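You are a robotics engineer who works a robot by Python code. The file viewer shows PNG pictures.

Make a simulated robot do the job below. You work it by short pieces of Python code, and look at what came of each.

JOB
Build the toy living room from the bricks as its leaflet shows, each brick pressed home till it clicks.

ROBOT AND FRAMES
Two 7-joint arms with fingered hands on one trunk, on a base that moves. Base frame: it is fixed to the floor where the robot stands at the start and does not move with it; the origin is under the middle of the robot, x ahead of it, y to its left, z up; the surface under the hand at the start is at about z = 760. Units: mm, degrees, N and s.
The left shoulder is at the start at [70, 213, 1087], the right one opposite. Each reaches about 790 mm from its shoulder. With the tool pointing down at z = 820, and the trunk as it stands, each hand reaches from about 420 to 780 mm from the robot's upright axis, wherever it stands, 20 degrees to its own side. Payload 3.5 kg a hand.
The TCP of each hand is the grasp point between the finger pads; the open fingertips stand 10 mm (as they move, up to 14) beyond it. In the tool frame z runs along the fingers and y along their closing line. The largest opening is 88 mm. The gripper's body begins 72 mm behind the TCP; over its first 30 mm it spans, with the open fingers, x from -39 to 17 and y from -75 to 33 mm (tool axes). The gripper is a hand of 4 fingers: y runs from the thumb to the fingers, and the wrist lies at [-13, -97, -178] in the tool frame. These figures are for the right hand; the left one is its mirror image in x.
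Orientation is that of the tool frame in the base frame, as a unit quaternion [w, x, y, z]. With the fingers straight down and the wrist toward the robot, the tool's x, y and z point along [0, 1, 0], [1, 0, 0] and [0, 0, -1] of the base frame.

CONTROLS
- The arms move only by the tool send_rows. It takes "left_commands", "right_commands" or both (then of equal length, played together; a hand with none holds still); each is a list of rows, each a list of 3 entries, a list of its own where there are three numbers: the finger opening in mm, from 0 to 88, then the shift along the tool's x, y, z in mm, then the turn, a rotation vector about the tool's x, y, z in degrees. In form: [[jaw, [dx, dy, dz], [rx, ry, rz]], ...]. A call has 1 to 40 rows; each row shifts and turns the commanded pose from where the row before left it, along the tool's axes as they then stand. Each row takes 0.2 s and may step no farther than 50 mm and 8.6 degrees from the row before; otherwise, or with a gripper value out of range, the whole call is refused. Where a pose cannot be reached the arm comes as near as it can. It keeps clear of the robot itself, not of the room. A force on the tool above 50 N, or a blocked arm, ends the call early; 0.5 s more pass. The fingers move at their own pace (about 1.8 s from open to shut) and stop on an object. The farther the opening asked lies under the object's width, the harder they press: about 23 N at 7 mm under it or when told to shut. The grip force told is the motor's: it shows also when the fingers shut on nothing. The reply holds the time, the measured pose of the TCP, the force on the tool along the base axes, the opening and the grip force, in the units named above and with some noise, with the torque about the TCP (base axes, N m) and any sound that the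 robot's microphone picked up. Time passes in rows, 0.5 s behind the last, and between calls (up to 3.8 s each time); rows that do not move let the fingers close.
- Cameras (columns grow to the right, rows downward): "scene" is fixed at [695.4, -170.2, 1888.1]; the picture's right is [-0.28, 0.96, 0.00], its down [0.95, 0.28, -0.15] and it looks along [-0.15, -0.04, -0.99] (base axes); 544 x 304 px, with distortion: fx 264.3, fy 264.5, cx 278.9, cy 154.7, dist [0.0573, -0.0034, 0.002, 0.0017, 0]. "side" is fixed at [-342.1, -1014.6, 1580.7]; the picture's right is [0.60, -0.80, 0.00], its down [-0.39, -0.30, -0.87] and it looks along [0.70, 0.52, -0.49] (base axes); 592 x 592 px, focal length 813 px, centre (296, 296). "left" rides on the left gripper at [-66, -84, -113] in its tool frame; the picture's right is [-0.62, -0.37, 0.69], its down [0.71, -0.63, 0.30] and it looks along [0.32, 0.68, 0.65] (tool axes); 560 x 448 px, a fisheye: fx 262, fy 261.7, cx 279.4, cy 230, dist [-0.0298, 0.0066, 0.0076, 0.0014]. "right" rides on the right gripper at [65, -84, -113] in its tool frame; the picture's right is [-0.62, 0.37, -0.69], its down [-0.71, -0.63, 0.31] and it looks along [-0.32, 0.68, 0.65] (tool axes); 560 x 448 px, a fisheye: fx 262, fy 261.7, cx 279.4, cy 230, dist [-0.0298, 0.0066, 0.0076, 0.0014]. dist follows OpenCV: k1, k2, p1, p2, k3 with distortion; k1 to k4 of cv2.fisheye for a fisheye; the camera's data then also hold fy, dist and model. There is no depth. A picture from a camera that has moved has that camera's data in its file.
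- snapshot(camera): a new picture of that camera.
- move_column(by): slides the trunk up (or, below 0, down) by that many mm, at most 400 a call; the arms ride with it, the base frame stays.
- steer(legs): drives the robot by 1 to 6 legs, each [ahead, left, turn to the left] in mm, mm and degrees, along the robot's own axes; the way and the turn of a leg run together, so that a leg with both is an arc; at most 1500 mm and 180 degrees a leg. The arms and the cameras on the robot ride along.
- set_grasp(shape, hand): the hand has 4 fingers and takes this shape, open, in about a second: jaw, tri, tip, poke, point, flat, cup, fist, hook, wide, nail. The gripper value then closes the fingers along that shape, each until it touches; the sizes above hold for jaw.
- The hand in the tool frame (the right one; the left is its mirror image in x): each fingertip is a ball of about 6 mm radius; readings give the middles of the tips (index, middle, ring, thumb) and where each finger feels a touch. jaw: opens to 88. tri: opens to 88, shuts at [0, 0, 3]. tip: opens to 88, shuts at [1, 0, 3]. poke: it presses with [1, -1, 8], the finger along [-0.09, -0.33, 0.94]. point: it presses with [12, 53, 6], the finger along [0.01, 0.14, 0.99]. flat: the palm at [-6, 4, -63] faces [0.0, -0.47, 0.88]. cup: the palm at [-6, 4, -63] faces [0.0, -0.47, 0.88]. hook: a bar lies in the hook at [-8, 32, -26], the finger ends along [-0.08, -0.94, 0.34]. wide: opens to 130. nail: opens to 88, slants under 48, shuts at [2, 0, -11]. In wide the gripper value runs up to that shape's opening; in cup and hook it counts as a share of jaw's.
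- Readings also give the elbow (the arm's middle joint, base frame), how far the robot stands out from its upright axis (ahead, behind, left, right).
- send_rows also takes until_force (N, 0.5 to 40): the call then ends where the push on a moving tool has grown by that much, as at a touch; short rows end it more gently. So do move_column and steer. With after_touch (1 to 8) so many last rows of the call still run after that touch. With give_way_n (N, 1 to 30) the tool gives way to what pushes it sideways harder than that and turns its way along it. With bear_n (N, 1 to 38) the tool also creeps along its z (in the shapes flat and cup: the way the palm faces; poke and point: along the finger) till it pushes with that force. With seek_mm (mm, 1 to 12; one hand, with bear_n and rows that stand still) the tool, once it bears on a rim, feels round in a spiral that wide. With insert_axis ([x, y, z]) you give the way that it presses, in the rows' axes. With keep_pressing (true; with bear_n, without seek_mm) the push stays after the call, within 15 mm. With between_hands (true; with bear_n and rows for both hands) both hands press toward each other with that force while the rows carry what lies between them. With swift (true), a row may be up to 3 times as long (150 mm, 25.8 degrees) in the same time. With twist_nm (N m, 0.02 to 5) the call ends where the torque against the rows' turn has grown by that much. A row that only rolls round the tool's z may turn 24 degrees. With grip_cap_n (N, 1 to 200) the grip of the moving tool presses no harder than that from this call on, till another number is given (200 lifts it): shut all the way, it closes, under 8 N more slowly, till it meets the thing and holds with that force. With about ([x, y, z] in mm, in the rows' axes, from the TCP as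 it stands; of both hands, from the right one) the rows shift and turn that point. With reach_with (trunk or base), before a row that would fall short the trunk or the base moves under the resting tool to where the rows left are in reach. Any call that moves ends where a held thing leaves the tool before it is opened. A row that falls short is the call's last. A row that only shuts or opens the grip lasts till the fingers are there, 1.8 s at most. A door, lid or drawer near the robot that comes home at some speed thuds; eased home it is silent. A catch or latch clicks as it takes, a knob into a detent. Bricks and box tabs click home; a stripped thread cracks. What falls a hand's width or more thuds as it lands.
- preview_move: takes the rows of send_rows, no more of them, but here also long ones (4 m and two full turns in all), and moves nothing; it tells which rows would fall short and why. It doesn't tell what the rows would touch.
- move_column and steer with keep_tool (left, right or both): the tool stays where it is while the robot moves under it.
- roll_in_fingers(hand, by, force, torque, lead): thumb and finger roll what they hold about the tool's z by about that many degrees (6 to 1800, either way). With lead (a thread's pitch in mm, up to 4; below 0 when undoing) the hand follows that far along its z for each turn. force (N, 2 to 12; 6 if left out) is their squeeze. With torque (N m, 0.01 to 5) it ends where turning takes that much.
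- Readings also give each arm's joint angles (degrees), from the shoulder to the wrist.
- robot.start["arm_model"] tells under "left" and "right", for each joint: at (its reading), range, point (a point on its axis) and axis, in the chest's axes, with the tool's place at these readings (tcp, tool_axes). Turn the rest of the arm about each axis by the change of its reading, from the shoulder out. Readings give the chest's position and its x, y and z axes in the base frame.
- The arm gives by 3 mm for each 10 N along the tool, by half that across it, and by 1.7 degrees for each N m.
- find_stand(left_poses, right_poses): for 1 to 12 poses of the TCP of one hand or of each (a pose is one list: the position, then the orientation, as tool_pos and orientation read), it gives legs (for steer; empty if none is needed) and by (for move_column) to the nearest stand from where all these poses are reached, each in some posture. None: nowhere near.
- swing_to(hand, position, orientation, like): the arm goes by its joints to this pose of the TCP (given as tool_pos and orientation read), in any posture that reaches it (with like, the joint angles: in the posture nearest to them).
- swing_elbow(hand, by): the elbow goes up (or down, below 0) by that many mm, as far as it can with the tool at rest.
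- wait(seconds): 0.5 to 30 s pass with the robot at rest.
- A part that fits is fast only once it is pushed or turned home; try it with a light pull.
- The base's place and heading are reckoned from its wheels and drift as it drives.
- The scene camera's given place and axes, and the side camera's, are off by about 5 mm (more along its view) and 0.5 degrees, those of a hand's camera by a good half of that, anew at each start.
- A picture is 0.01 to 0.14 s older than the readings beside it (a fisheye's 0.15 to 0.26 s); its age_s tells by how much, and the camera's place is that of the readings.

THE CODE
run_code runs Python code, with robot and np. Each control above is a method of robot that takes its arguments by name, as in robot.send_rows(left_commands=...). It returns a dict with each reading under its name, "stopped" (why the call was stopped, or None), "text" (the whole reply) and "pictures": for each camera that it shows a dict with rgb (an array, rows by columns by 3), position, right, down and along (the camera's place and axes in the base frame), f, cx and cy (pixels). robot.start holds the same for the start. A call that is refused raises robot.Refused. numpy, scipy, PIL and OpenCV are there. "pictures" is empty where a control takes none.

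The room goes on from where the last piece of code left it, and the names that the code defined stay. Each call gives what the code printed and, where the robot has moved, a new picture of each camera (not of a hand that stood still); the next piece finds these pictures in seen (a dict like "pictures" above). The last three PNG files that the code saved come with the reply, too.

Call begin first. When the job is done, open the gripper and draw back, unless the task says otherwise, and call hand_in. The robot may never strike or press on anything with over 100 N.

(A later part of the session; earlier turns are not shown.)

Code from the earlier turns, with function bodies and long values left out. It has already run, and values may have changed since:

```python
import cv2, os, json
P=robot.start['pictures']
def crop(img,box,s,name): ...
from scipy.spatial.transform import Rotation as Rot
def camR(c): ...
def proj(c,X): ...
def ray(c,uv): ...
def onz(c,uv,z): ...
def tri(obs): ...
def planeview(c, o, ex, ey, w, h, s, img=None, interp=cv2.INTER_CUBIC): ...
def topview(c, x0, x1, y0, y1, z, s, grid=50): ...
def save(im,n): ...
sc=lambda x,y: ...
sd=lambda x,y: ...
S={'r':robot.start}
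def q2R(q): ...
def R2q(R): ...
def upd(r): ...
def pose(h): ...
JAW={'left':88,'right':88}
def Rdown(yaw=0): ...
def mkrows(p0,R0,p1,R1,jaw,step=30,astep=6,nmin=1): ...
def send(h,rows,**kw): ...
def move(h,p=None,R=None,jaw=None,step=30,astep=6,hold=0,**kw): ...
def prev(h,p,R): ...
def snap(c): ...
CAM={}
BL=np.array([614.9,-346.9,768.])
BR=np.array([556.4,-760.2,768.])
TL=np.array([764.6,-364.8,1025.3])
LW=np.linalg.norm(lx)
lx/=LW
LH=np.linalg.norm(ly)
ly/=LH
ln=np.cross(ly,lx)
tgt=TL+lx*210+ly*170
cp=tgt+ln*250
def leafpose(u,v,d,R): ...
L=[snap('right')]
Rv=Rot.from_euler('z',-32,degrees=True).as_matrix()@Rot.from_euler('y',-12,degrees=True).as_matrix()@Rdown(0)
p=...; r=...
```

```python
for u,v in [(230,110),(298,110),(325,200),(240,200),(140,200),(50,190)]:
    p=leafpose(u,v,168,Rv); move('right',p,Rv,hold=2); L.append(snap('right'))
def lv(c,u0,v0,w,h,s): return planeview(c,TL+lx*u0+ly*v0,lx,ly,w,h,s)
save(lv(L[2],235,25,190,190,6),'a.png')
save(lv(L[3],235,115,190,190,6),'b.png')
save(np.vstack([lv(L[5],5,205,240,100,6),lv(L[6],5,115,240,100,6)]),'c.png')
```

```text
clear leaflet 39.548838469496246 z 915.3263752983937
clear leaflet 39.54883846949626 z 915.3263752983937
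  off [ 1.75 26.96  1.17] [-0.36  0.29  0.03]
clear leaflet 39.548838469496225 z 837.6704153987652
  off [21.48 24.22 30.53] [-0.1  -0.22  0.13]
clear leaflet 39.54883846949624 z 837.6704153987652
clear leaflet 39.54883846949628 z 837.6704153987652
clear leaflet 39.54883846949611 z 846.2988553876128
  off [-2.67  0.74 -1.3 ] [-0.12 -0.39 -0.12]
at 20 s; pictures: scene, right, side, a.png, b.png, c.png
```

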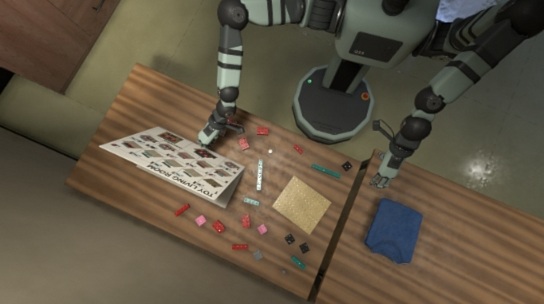

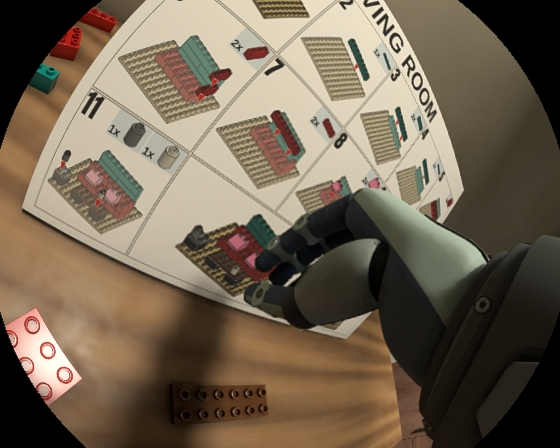

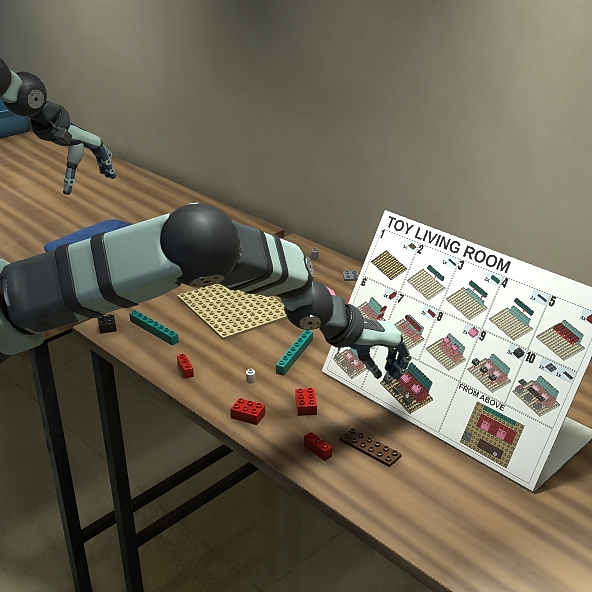

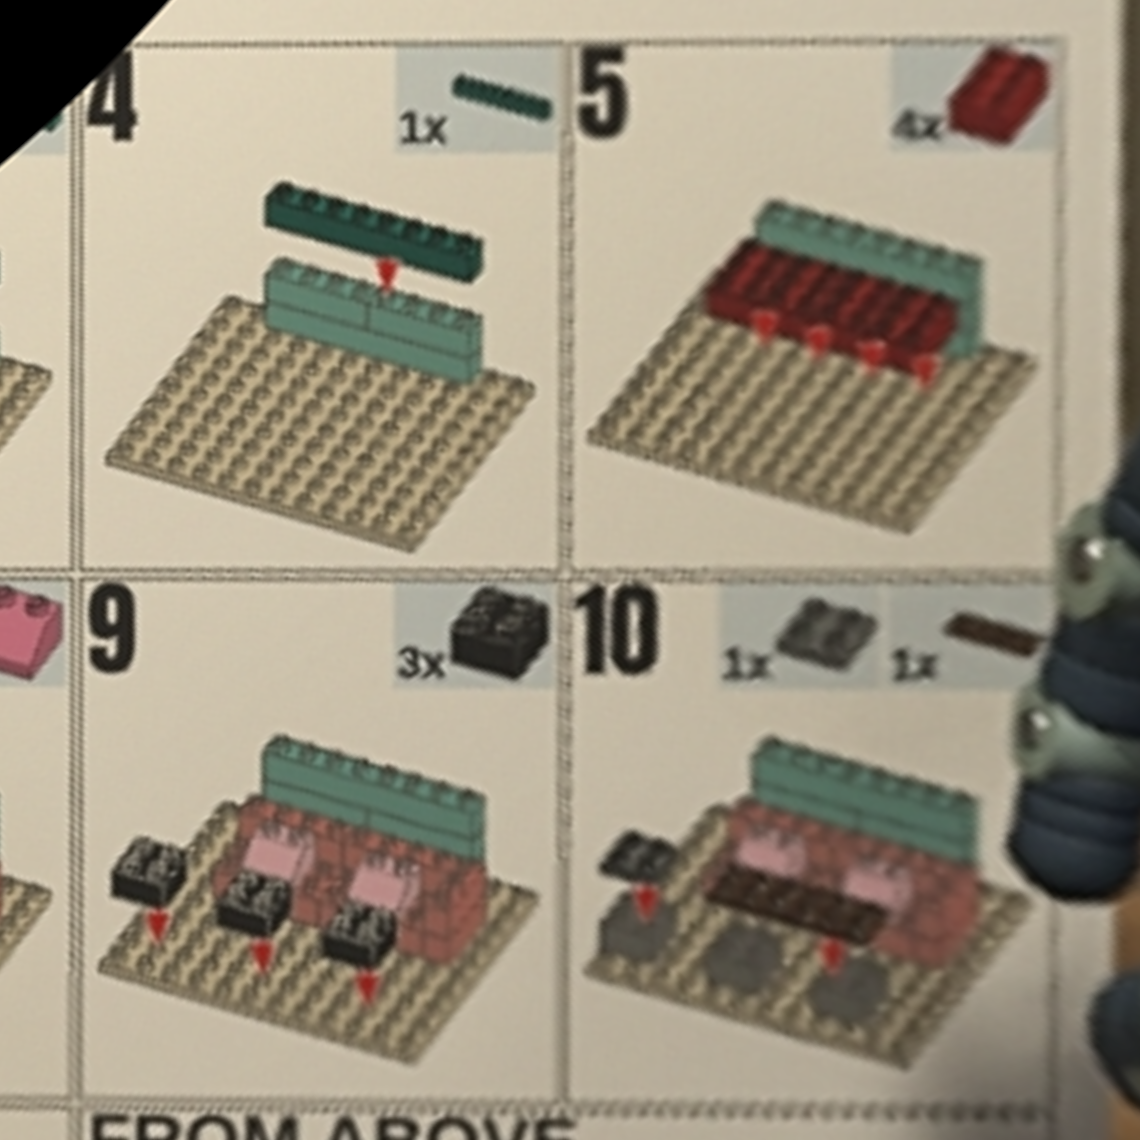

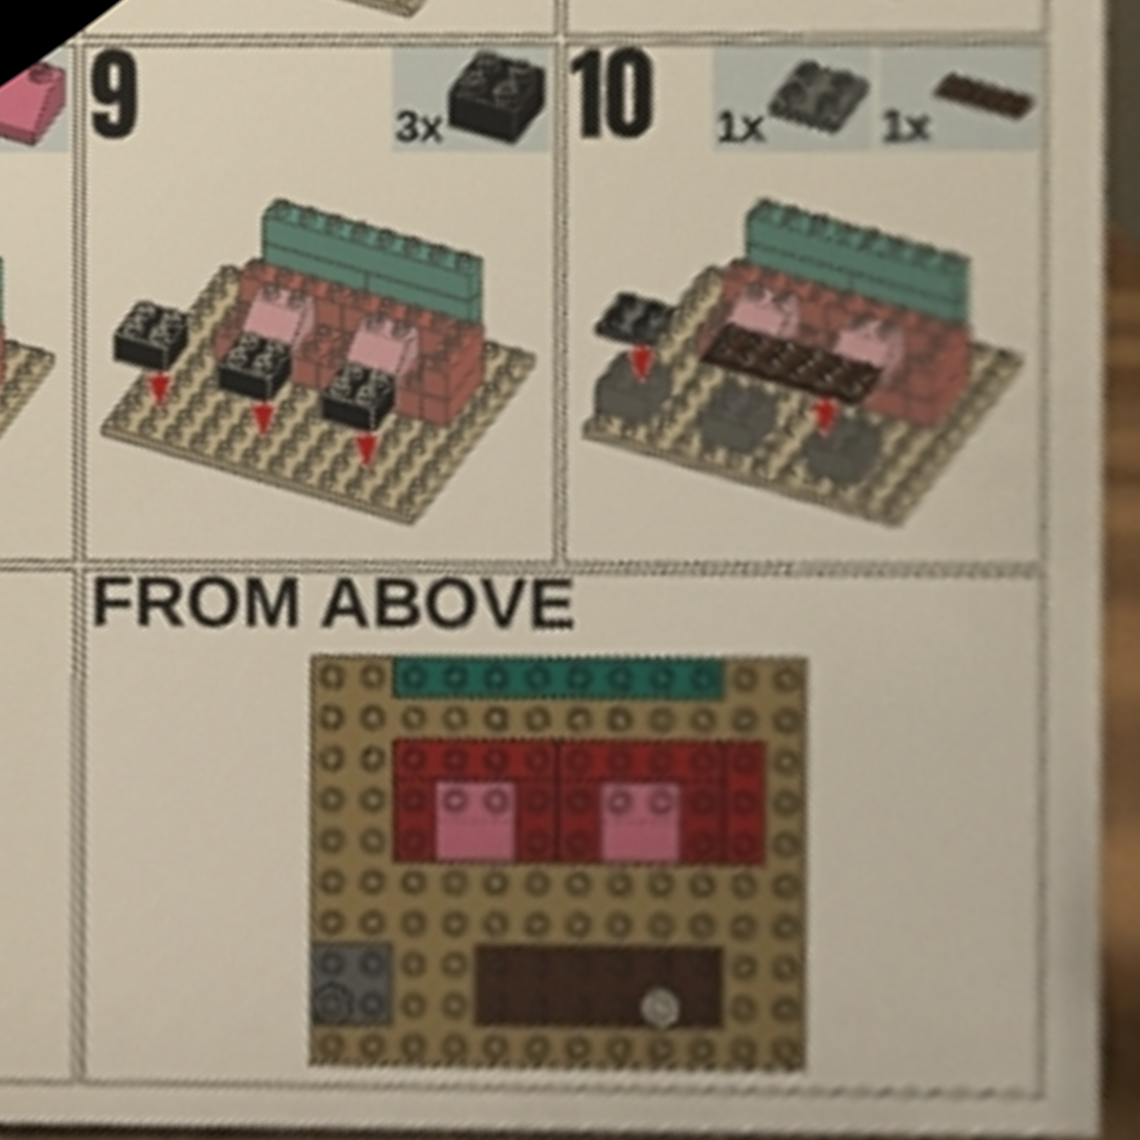

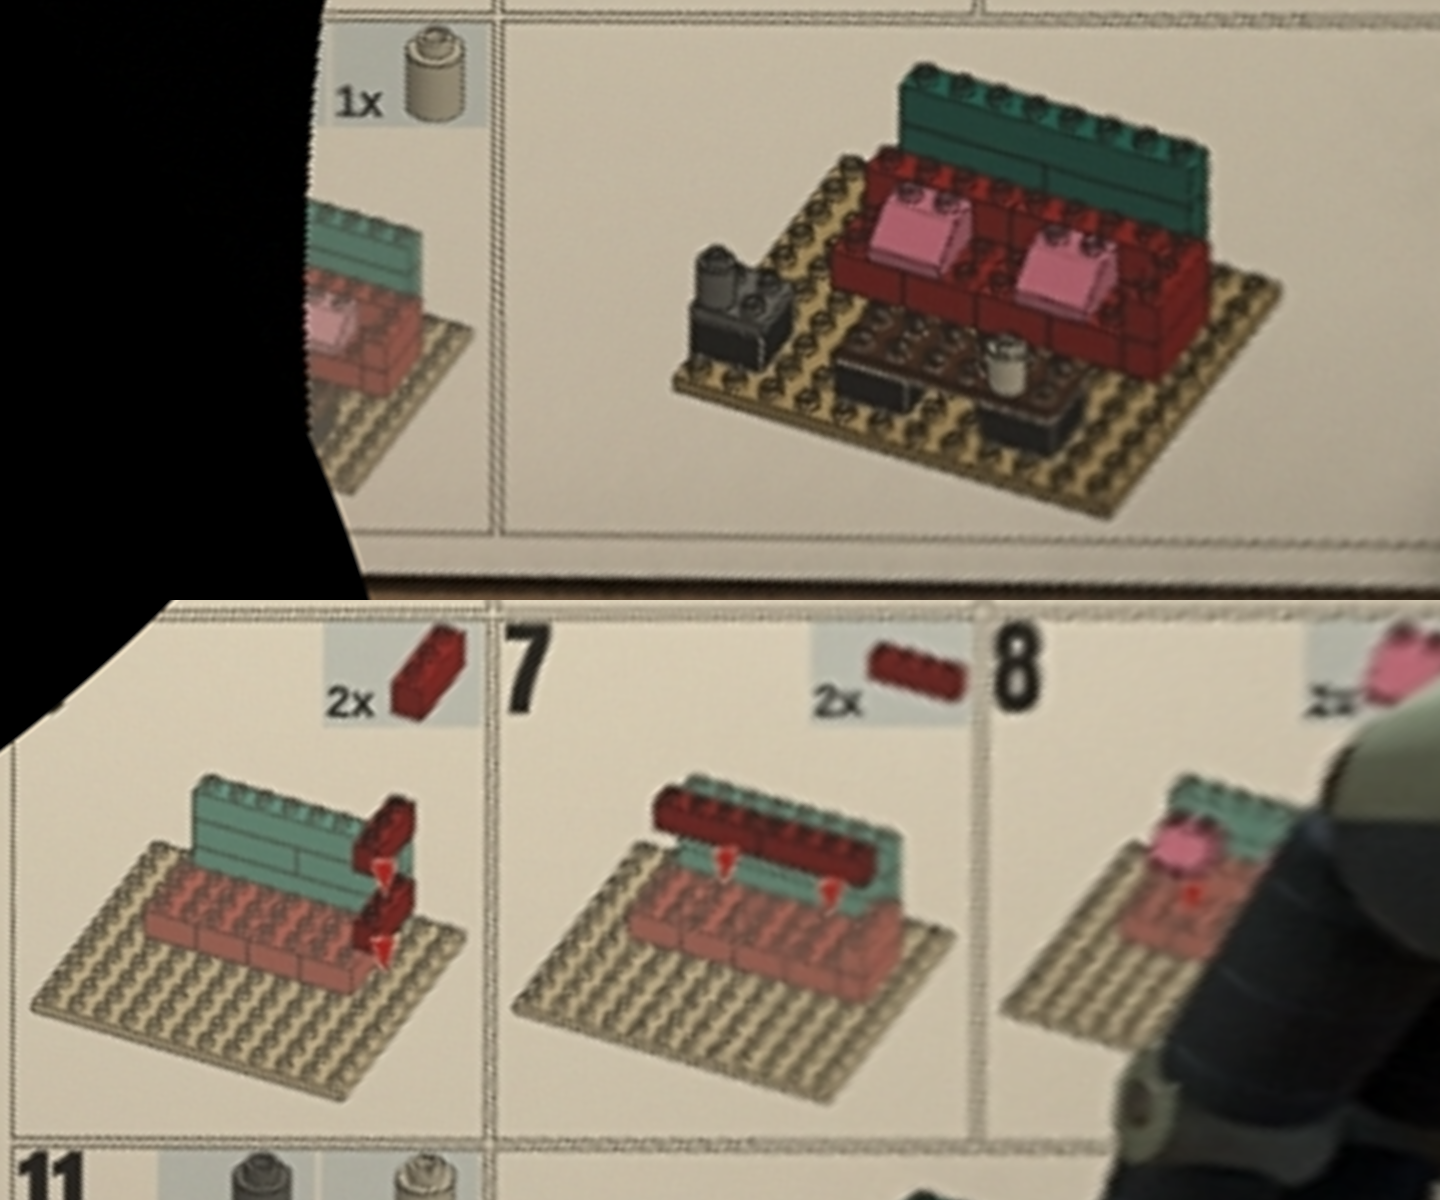

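```python
move('right',[480,-440,950],Rdown(-20),jaw=48)
p=np.array([420,-480,1030.]); 
d=p-P['side']['position']; d/=np.linalg.norm(d)
tx=d; tz=np.array([0,0,-1.]); tz-=tx*(tz@tx); tz/=np.linalg.norm(tz); Rs=np.stack([tx,np.cross(tz,tx),tz],1)
prev('right',p,Rs); print(proj(P['side'],p))
```

```text
  off [ 2.2 -3.6 -1.6] [-0.45  0.24 -0.11]
every row is in reach
right fingertips at the last pose, as now bent (base frame): [[440.0, -501.0, 1026.0], [431.0, -508.0, 1033.0], [422.0, -514.0, 1043.0], [402.0, -455.0, 1029.0]]
[[319.31 311.34]]
at 22 s; pictures: scene, right, side
```

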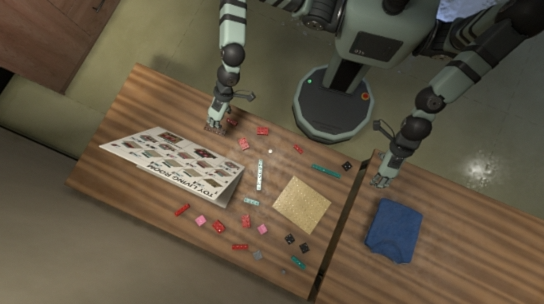

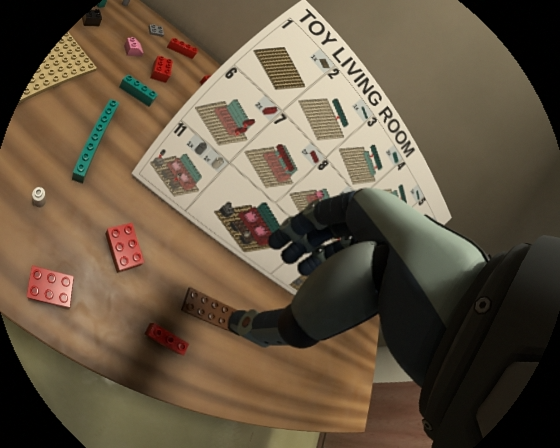

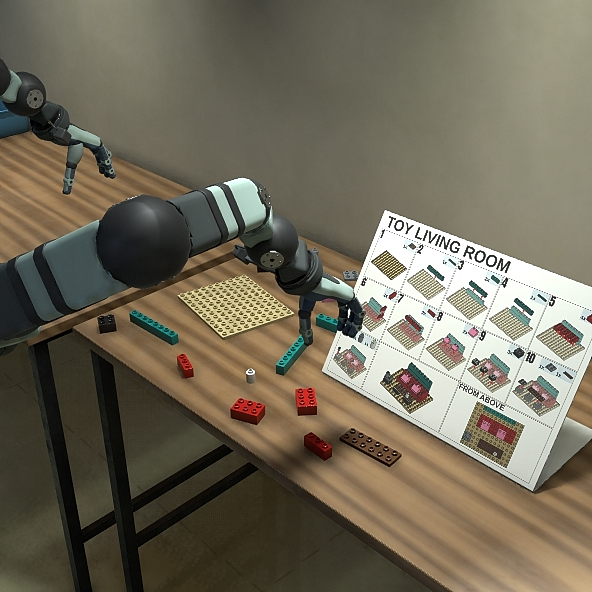

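```python
for i in range(4):
    r=send('right',[[48,[0,0,0],[0,0,0]]]*2); print(r['time_s'],r['right_tool_pos'],r['right_orientation'])
p=np.array([440,-560,1060.]); 
d=p-P['side']['position']; d/=np.linalg.norm(d)
tx=d; tz=np.array([0,0,-1.]); tz-=tx*(tz@tx); tz/=np.linalg.norm(tz); Rs=np.stack([tx,np.cross(tz,tx),tz],1)
move('right',p,Rs,hold=3)
def toolview(c,h,x=0,s=4,y0=-90,y1=70,z0=-110,z1=20):
    p,R=pose(h); im=np.ascontiguousarray(planeview(c,p+R@np.array([x,y0,z0]),R[:,1],R[:,2],y1-y0,z1-z0,s))
    for y in range(y0,y1,10):
        for z in range(z0,z1,10):
            cv2.circle(im,(int((y-y0)*s),int((z-z0)*s)),2 if (y==0 or z==0) else 1,(255,0,0) if (y==0 or z==0) else (255,255,0),-1)
    return im
ims=[];ims2=[]
for shp,op in [('jaw',48),('jaw',16),('tip',48),('tip',16),('nail',32),('nail',16)]:
    if S['r']['right_shape']!=shp: upd(robot.set_grasp(shape=shp,hand='right'))
    r=move('right',jaw=op,hold=8); print(shp,op,r['right_fingertips'],r['right_grip_width'],r['right_tool_pos'])
    ims.append(toolview(snap('side'),'right',s=3)); ims2.append(toolview(snap('right'),'right',x=3,s=3))
save(np.vstack([np.hstack(ims[0::2]),np.hstack(ims[1::2])]),'a.png')
save(np.vstack([np.hstack(ims2[0::2]),np.hstack(ims2[1::2])]),'b.png')
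```

```text
22.1 [482.4, -443.3, 948.5] [0.001, 0.82, 0.573, -0.004]
22.6 [482.6, -443.3, 948.5] [0.001, 0.82, 0.573, -0.004]
23.1 [482.7, -443.3, 948.5] [0.001, 0.82, 0.573, -0.004]
23.6 [482.7, -443.3, 948.4] [0.001, 0.82, 0.573, -0.004]
jaw 48 [[5.0, 30.3, 3.4], [-9.1, 29.8, 2.8], [-22.6, 29.5, 0.1], [-0.2, -29.7, 3.6]] 46.4 [440.6, -559.6, 1062.3]
jaw 16 [[4.9, 13.8, 3.4], [-9.6, 13.2, 3.0], [-23.7, 15.5, 0.3], [0.4, -13.7, 2.6]] 15.4 [440.6, -559.7, 1062.3]
tip 48 [[-0.1, 28.9, 2.6], [-6.4, -2.5, -39.2], [-20.4, -6.2, -46.5], [0.2, -31.1, 2.5]] 47.0 [440.6, -559.7, 1062.3]
tip 16 [[0.3, 13.2, 3.2], [-6.4, -2.5, -39.2], [-20.4, -6.2, -46.5], [-0.1, -14.7, 2.4]] 14.4 [440.6, -559.6, 1062.3]
nail 32 [[0.5, 22.5, -10.6], [-6.4, -2.5, -39.2], [-21.1, -6.0, -47.8], [1.2, -22.8, -11.8]] 32.0 [440.6, -559.7, 1062.3]
nail 16 [[1.8, 12.9, -10.0], [-6.4, -2.5, -39.2], [-21.1, -6.0, -45.6], [2.4, -15.1, -11.2]] 16.8 [440.6, -559.7, 1062.4]
at 45 s; pictures: scene, right, side, a.png, b.png
```

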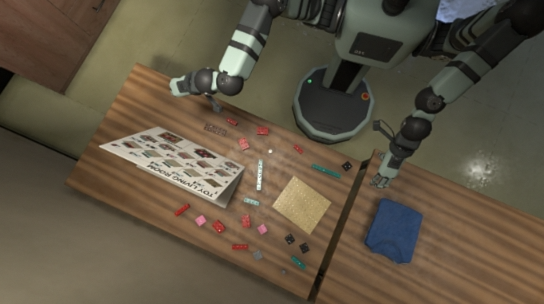

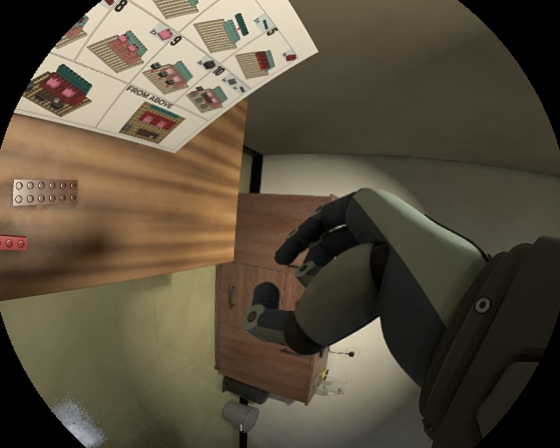

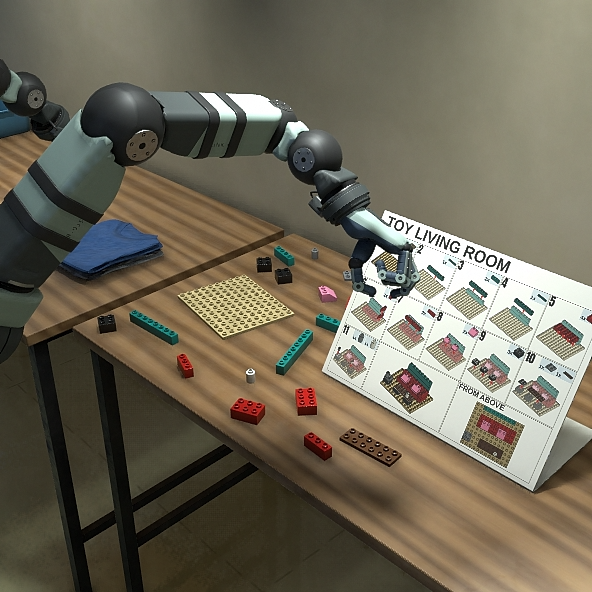

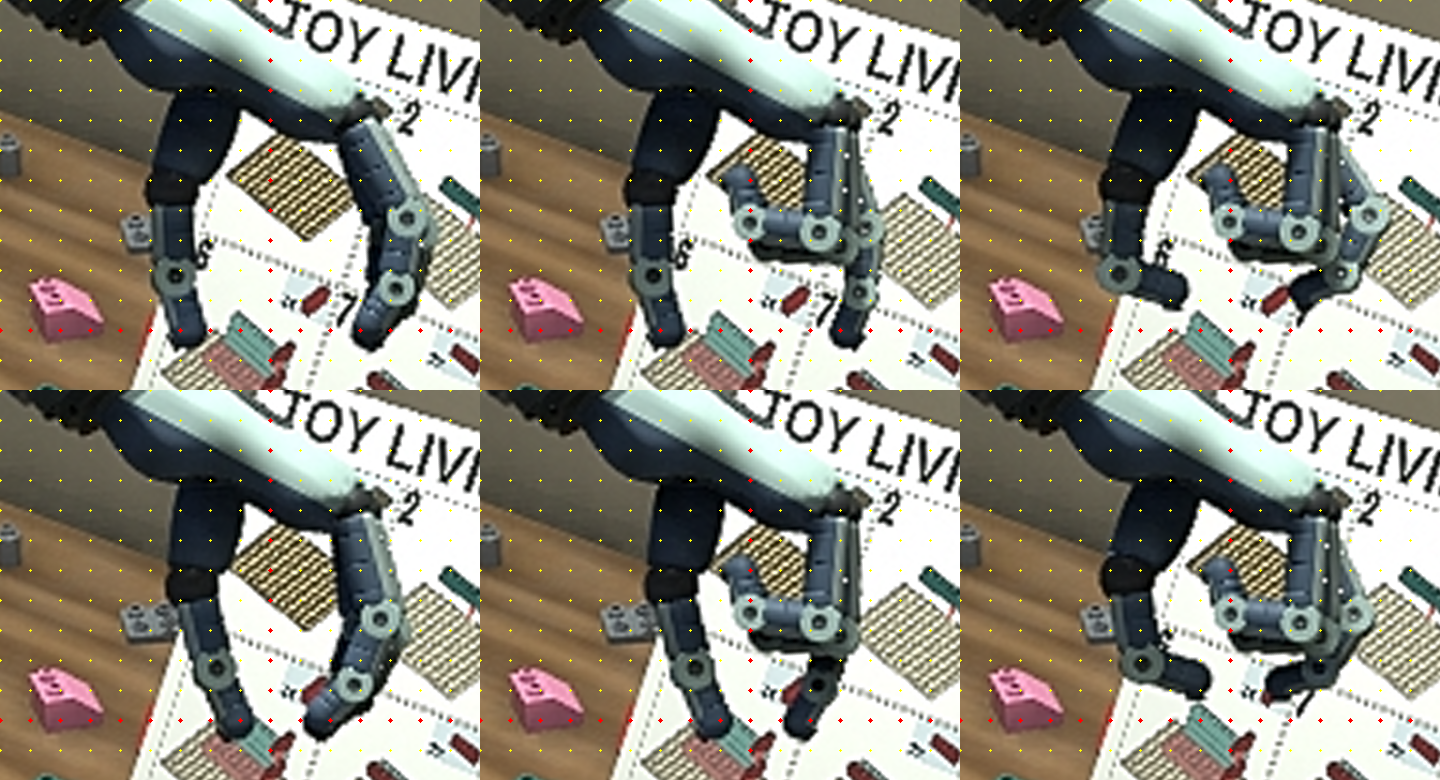

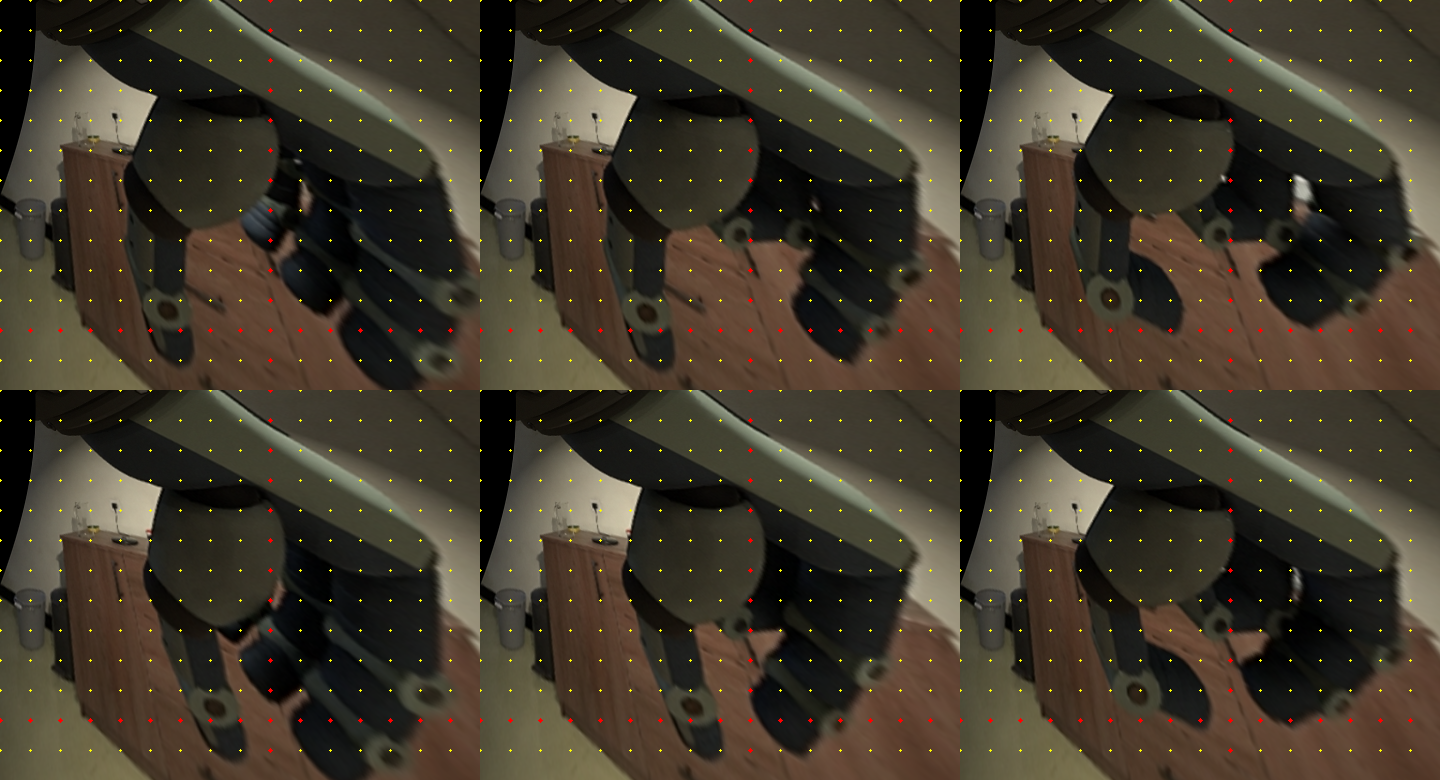

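```python
def shape(h,s):
    upd(robot.set_grasp(shape=s,hand=h)); JAW[h]=88
def goto(h,p=None,R=None,jaw=None,tol=0.35,atol=0.2,n=3,step=30,astep=6,**kw):
    p0,R0=pose(h)
    p=p0 if p is None else np.asarray(p,float); R=R0 if R is None else R
    if jaw is not None: JAW[h]=jaw
    for it in range(n):
        p0,R0=pose(h)
        rows=mkrows(p0,R0,p,R,JAW[h],step,astep)+[[JAW[h],[0,0,0],[0,0,0]]]*2
        for i in range(0,len(rows),40):
            r=send(h,rows[i:i+40],**kw)
            if r['stopped']: return r
        p2,R2=pose(h); e=np.degrees(Rot.from_matrix(R2@R.T).as_rotvec())
        if np.linalg.norm(p2-p)<tol and np.linalg.norm(e)<atol: break
        if np.linalg.norm(p2-p)>12 or np.linalg.norm(e)>4: break
    if np.linalg.norm(p2-p)>max(1,3*tol) or np.linalg.norm(e)>max(.6,3*atol): print('  goto off',p2-p,e)
    return r
shape('right','tip'); shape('left','tip')
goto('right',[440,-330,1000],Rdown(0),jaw=40,n=1)
r=upd(robot.steer(legs=[[120,0,0]])); print(r['robot x, y, heading'],r['right_tool_pos'],r['left_tool_pos'])
goto('left',[600,220,1040],Rdown(0),jaw=40,n=1)
prev('right',[690,-150,850],Rdown(-20))
goto('right',[690,-150,900],Rdown(-20),n=1)
r=goto('right',[690,-150,830],Rdown(-20)); print(r['text'])
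c=snap('right'); save(topview(c,570,830,-220,70,771,4),'a.png')
```

```text
goto off [ 0.1  0.6 -2.9] [ 0.08 -0.24  0.08]
[116.5, -0.7, -0.0] [558.0, -329.5, 997.2] [642.9, 105.0, 1041.4]
  goto off [-0.8  2.3  0.1] [ 0.    0.16 -0.16]
every row is in reach
right fingertips at the last pose, as now bent (base frame): [[715.0, -159.0, 848.0], [685.0, -156.0, 890.0], [678.0, -168.0, 897.0], [666.0, -142.0, 848.0]]
  goto off [ 0.3 -1.4  0.7] [ 0.29 -0.22 -0.11]
time_s: 60.6
left_tool_pos: [600.7, 224.4, 1039.8]
left_orientation: [-0.001, 0.708, 0.706, -0.001]
left_contact_force: [0.1, -0.2, 0.2]
left_mean force: [0.42, 0.3, 0.12]
left_moment: [0.0, -0.02, 0.0]
left_grip_width: 40.2
left_grasp_force: 0.1
left_shape: tip
left_fingertips: [[-0.8, 25.1, 3.4], [6.8, -3.0, -39.2], [21.6, -4.8, -47.0], [0.4, -27.2, 2.3]]
left_joint angles: [170.2, 27.0, 20.5, 120.8, 34.1, -13.2, -13.7]
left_elbow: [264.7, 337.2, 1345.0]
right_tool_pos: [690.4, -150.2, 829.2]
right_orientation: [-0.003, 0.819, 0.574, 0.0]
right_contact_force: [0.5, 1.0, -0.1]
right_mean force: [0.23, 0.4, 0.15]
right_moment: [0.01, 0.0, 0.01]
right_grip_width: 37.7
right_grasp_force: 0.0
right_shape: tip
right_fingertips: [[-0.4, 25.6, 2.6], [-6.4, -2.5, -39.2], [-21.1, -6.0, -45.6], [-1.0, -26.7, 2.6]]
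right_joint angles: [116.7, 14.9, 44.8, 96.5, 55.2, 14.8, 8.4]
right_elbow: [457.4, -268.8, 1195.5]
right joints allow a turn about the tool's z of: [70.0, -160.0]
trunk travel left (down, up): [-649.0, 191.0]
robot x, y, heading: [116.4, -0.7, -0.0]
stands out: [617.0, 265.0, 408.0, 339.0]
chest position: [123.6, 0.4, 1085.7]
chest axes: [[1.0, -0.0028, -0.0032], [0.0028, 1.0, -0.0002], [0.0032, 0.0002, 1.0]]
at 61 s; pictures: scene, right, left, side, a.png
```

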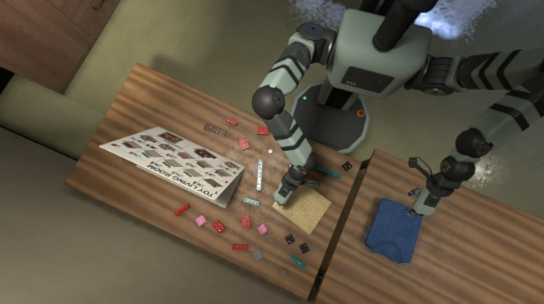

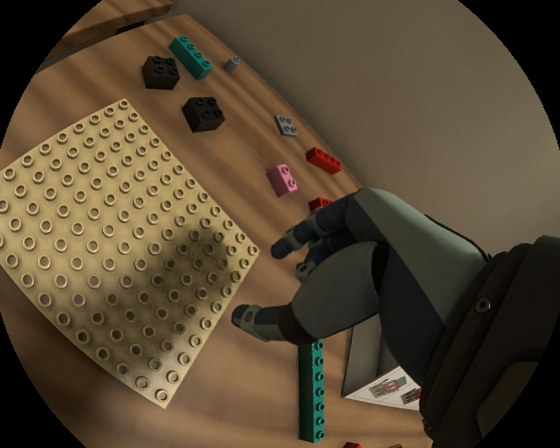

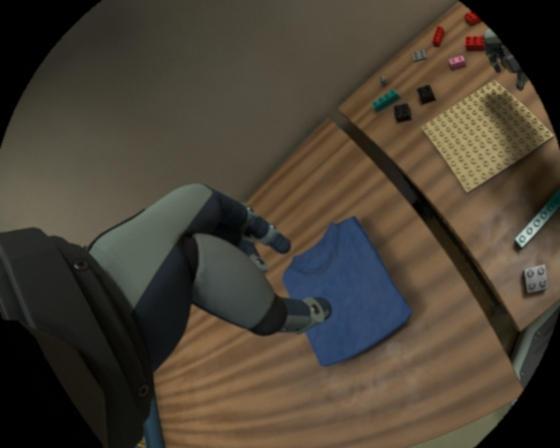

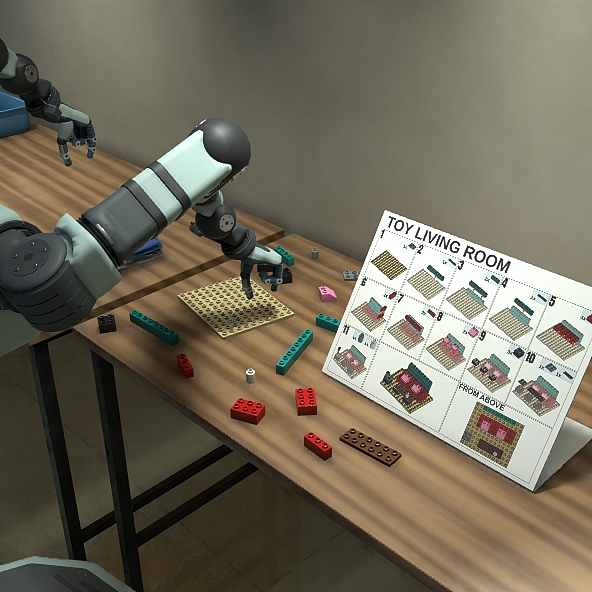

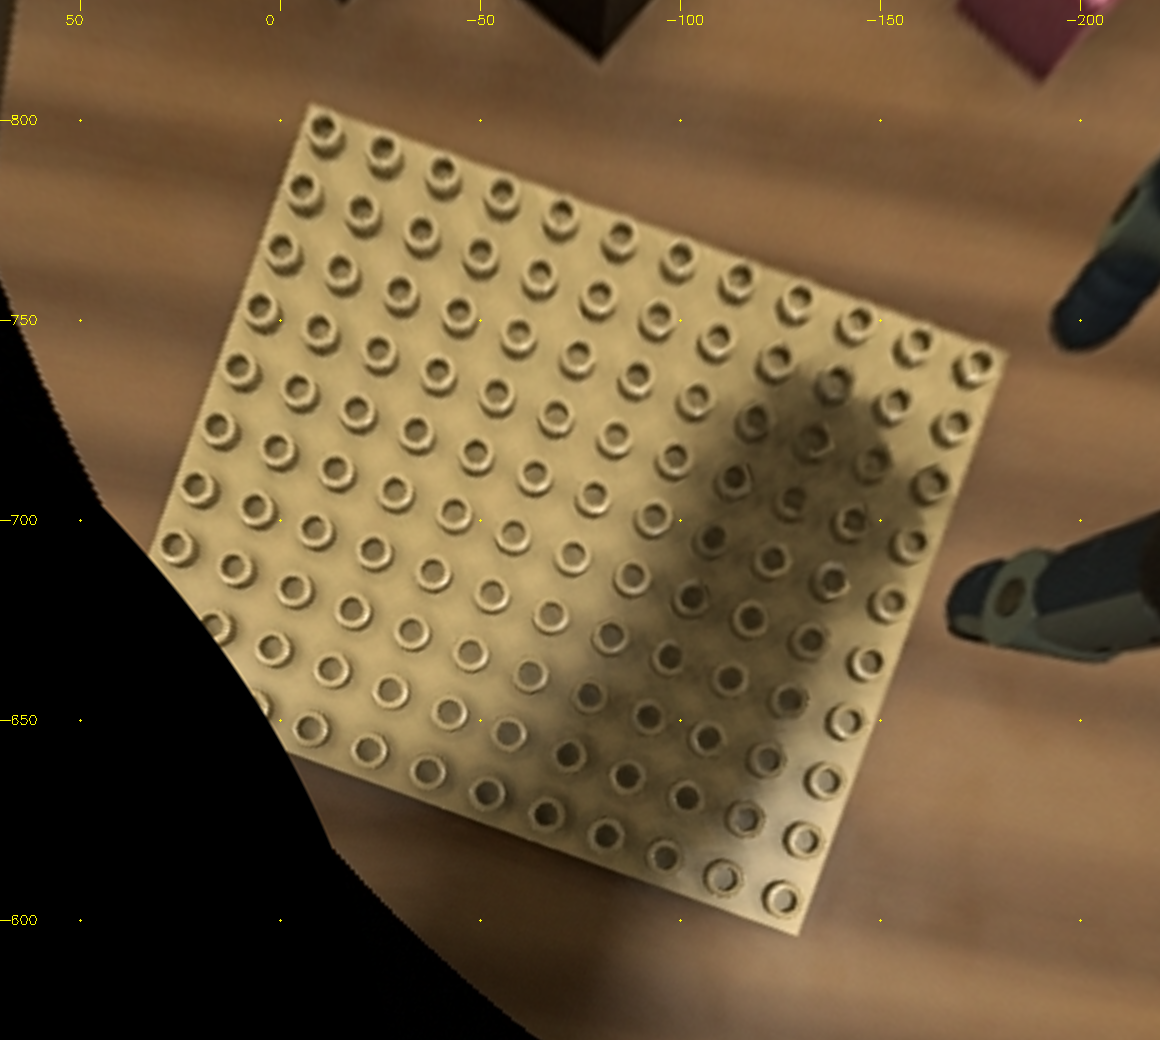

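```python
def shot(h):
    r=robot.snapshot(camera=h); S['r']=r if h+'_tool_pos' in r else S['r']
    c=dict(r['pictures'][h]); p,R=pose(h); c['tp']=p; c['tR']=R; c['hand']=h; c['joints']=S['r'][h+'_joint angles']; c['tips']=np.array(S['r'][h+'_fingertips']); return c
def Rt(yaw,pitch=0,roll=0):
    # pitch: about tool x; roll: about tool y
    return Rdown(yaw)@Rot.from_euler('xy',[pitch,roll],degrees=True).as_matrix()
CR=[]
for p,R in [([690,-150,830],Rt(-20)),([750,-110,830],Rt(-20)),([700,-90,810],Rt(-20)),([700,-110,880],Rt(-20)),([720,-120,830],Rt(-45)),([720,-100,830],Rt(-20,15,0)),([720,-100,830],Rt(-20,-15,0)),([720,-100,830],Rt(-20,0,18)),([720,-100,830],Rt(-20,0,-15)),([720,-80,830],Rt(15)),([720,-60,830],Rt(45)),([730,-60,830],Rt(70))]:
    goto('right',p,R,n=2,tol=1,atol=.5); send('right',[[JAW['right'],[0,0,0],[0,0,0]]]); c=shot('right'); CR.append(c)
    print(c['tp'],c['tR'].T@(c['position']-c['tp']),np.degrees(Rot.from_matrix(CAM['right'][1].T@c['tR'].T@camR(c)).as_rotvec()),c['joints'])
save(np.vstack([np.hstack([c['rgb'][::2,::2] for c in CR[i:i+4]]) for i in (0,4,8)]),'a.png')
```

```text
[ 689.8 -149.7  830.9] [  65.58  -82.76 -113.49] [-0.2   0.14  0.23] [117.1, 14.6, 44.9, 97.0, 55.8, 15.0, 9.4]
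[ 750.2 -108.9  830.9] [  65.21  -84.15 -110.88] [-0.07  0.2  -0.22] [111.2, 4.0, 44.7, 74.4, 53.3, 5.7, 2.0]
[699.6 -92.3 809.9] [  65.71  -83.8  -110.8 ] [-0.09  0.19  0.03] [111.9, 4.1, 46.3, 87.7, 56.8, 12.9, 12.6]
[ 701.1 -108.8  880.2] [  64.48  -83.91 -112.73] [-0.05  0.19  0.21] [121.0, 8.7, 49.2, 91.4, 60.7, 7.0, 9.7]
[ 720.5 -119.7  829.4] [  65.29  -82.76 -112.95] [-0.15  0.1   0.05] [109.5, -2.8, 46.4, 70.1, 70.9, 0.4, 25.9]
[ 719.  -100.3  829.6] [  65.69  -82.51 -111.27] [-0.02  0.12  0.02] [111.0, 3.7, 46.0, 68.5, 55.6, -12.5, -3.0]
[ 719.6 -100.5  830.2] [  65.44  -82.89 -113.07] [-0.28  0.06  0.28] [112.5, 0.6, 43.9, 91.2, 61.5, 27.9, 21.1]
[ 721.8 -100.5  829.7] [  65.08  -83.58 -113.16] [-0.17  0.09  0.15] [113.0, 19.1, 46.8, 94.7, 40.0, 19.6, 9.1]
[720.9 -99.7 828.8] [  66.    -83.31 -112.78] [0.06 0.14 0.06] [110.9, -8.9, 40.6, 68.8, 64.8, -1.7, 1.3]
[718.9 -81.4 828.1] [  65.28  -83.59 -113.9 ] [0.03 0.17 0.13] [115.6, 13.7, 40.7, 89.5, 29.0, 7.5, -28.1]
[719.8 -60.  831.1] [  65.41  -82.92 -112.2 ] [-0.14  0.14  0.25] [114.2, 15.1, 36.5, 82.4, 11.1, -10.4, -55.6]
[728.8 -60.6 828.2] [  65.18  -83.35 -113.17] [-0.11  0.22  0.02] [108.8, 12.7, 33.0, 66.5, -0.7, -34.0, -73.4]
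at 90 s; pictures: scene, right, side, a.png
```

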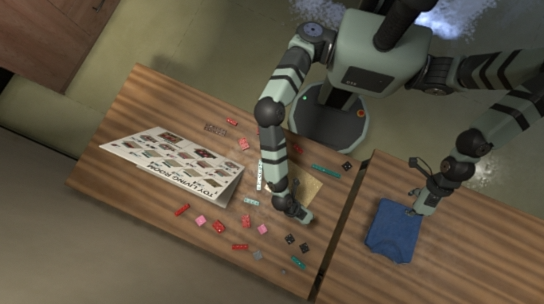

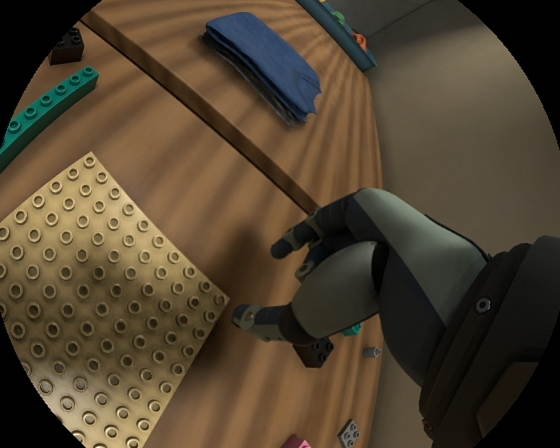

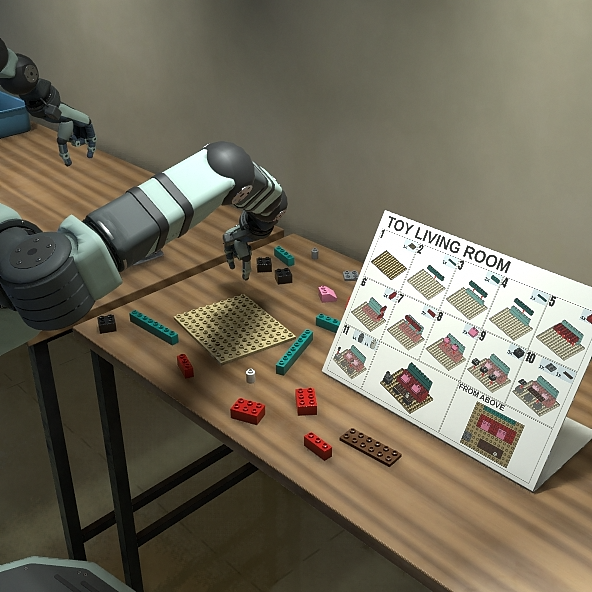

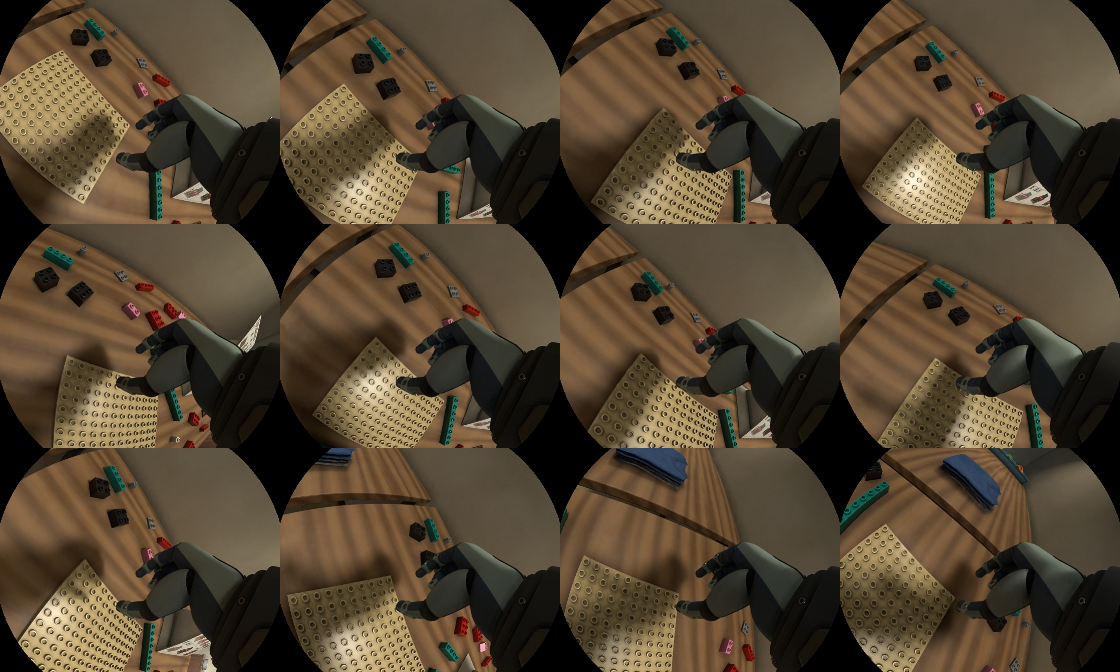

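```python
save(np.vstack([np.hstack([topview(c,510,850,-230,110,771,1.1,grid=100) for c in CR[i:i+4]]) for i in (0,4,8)]),'a.png')
save(topview(seen['side'],400,1000,-450,150,771,1.8),'b.png')
print(S['r']['text'])
```

```text
time_s: 89.7
left_tool_pos: [598.5, 223.9, 1039.9]
left_orientation: [-0.001, 0.708, 0.706, -0.001]
left_contact_force: [0.3, -0.5, 0.3]
left_mean force: [0.08, 0.14, 0.0]
left_moment: [-0.02, 0.0, 0.0]
left_grip_width: 40.2
left_grasp_force: 0.0
left_shape: tip
left_fingertips: [[-0.8, 25.1, 3.4], [6.8, -3.0, -39.2], [21.6, -4.8, -47.0], [0.4, -27.2, 2.3]]
left_joint angles: [170.0, 27.0, 20.5, 121.0, 34.1, -12.9, -13.6]
left_elbow: [262.2, 338.7, 1347.1]
right_tool_pos: [728.8, -60.6, 828.2]
right_orientation: [-0.001, 0.175, 0.985, 0.003]
right_contact_force: [0.4, 0.5, 0.2]
right_mean force: [0.02, 0.07, -0.28]
right_moment: [0.0, 0.0, 0.02]
right_grip_width: 37.7
right_grasp_force: 0.0
right_shape: tip
right_fingertips: [[-0.4, 25.6, 2.6], [-6.4, -2.5, -39.2], [-21.1, -6.0, -45.6], [-1.0, -26.7, 2.6]]
right_joint angles: [108.8, 12.7, 33.0, 66.5, -0.7, -34.0, -73.4]
right_elbow: [473.0, -265.1, 1159.7]
right joints allow a turn about the tool's z of: [120.0, -30.0]
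trunk travel left (down, up): [-649.0, 191.0]
robot x, y, heading: [116.4, -0.7, -0.0]
stands out: [654.0, 265.0, 408.0, 335.0]
chest position: [122.6, 2.5, 1087.0]
chest axes: [[1.0, -0.0028, -0.0033], [0.0028, 1.0, -0.0004], [0.0033, 0.0004, 1.0]]
at 90 s; pictures: a.png, b.png
```

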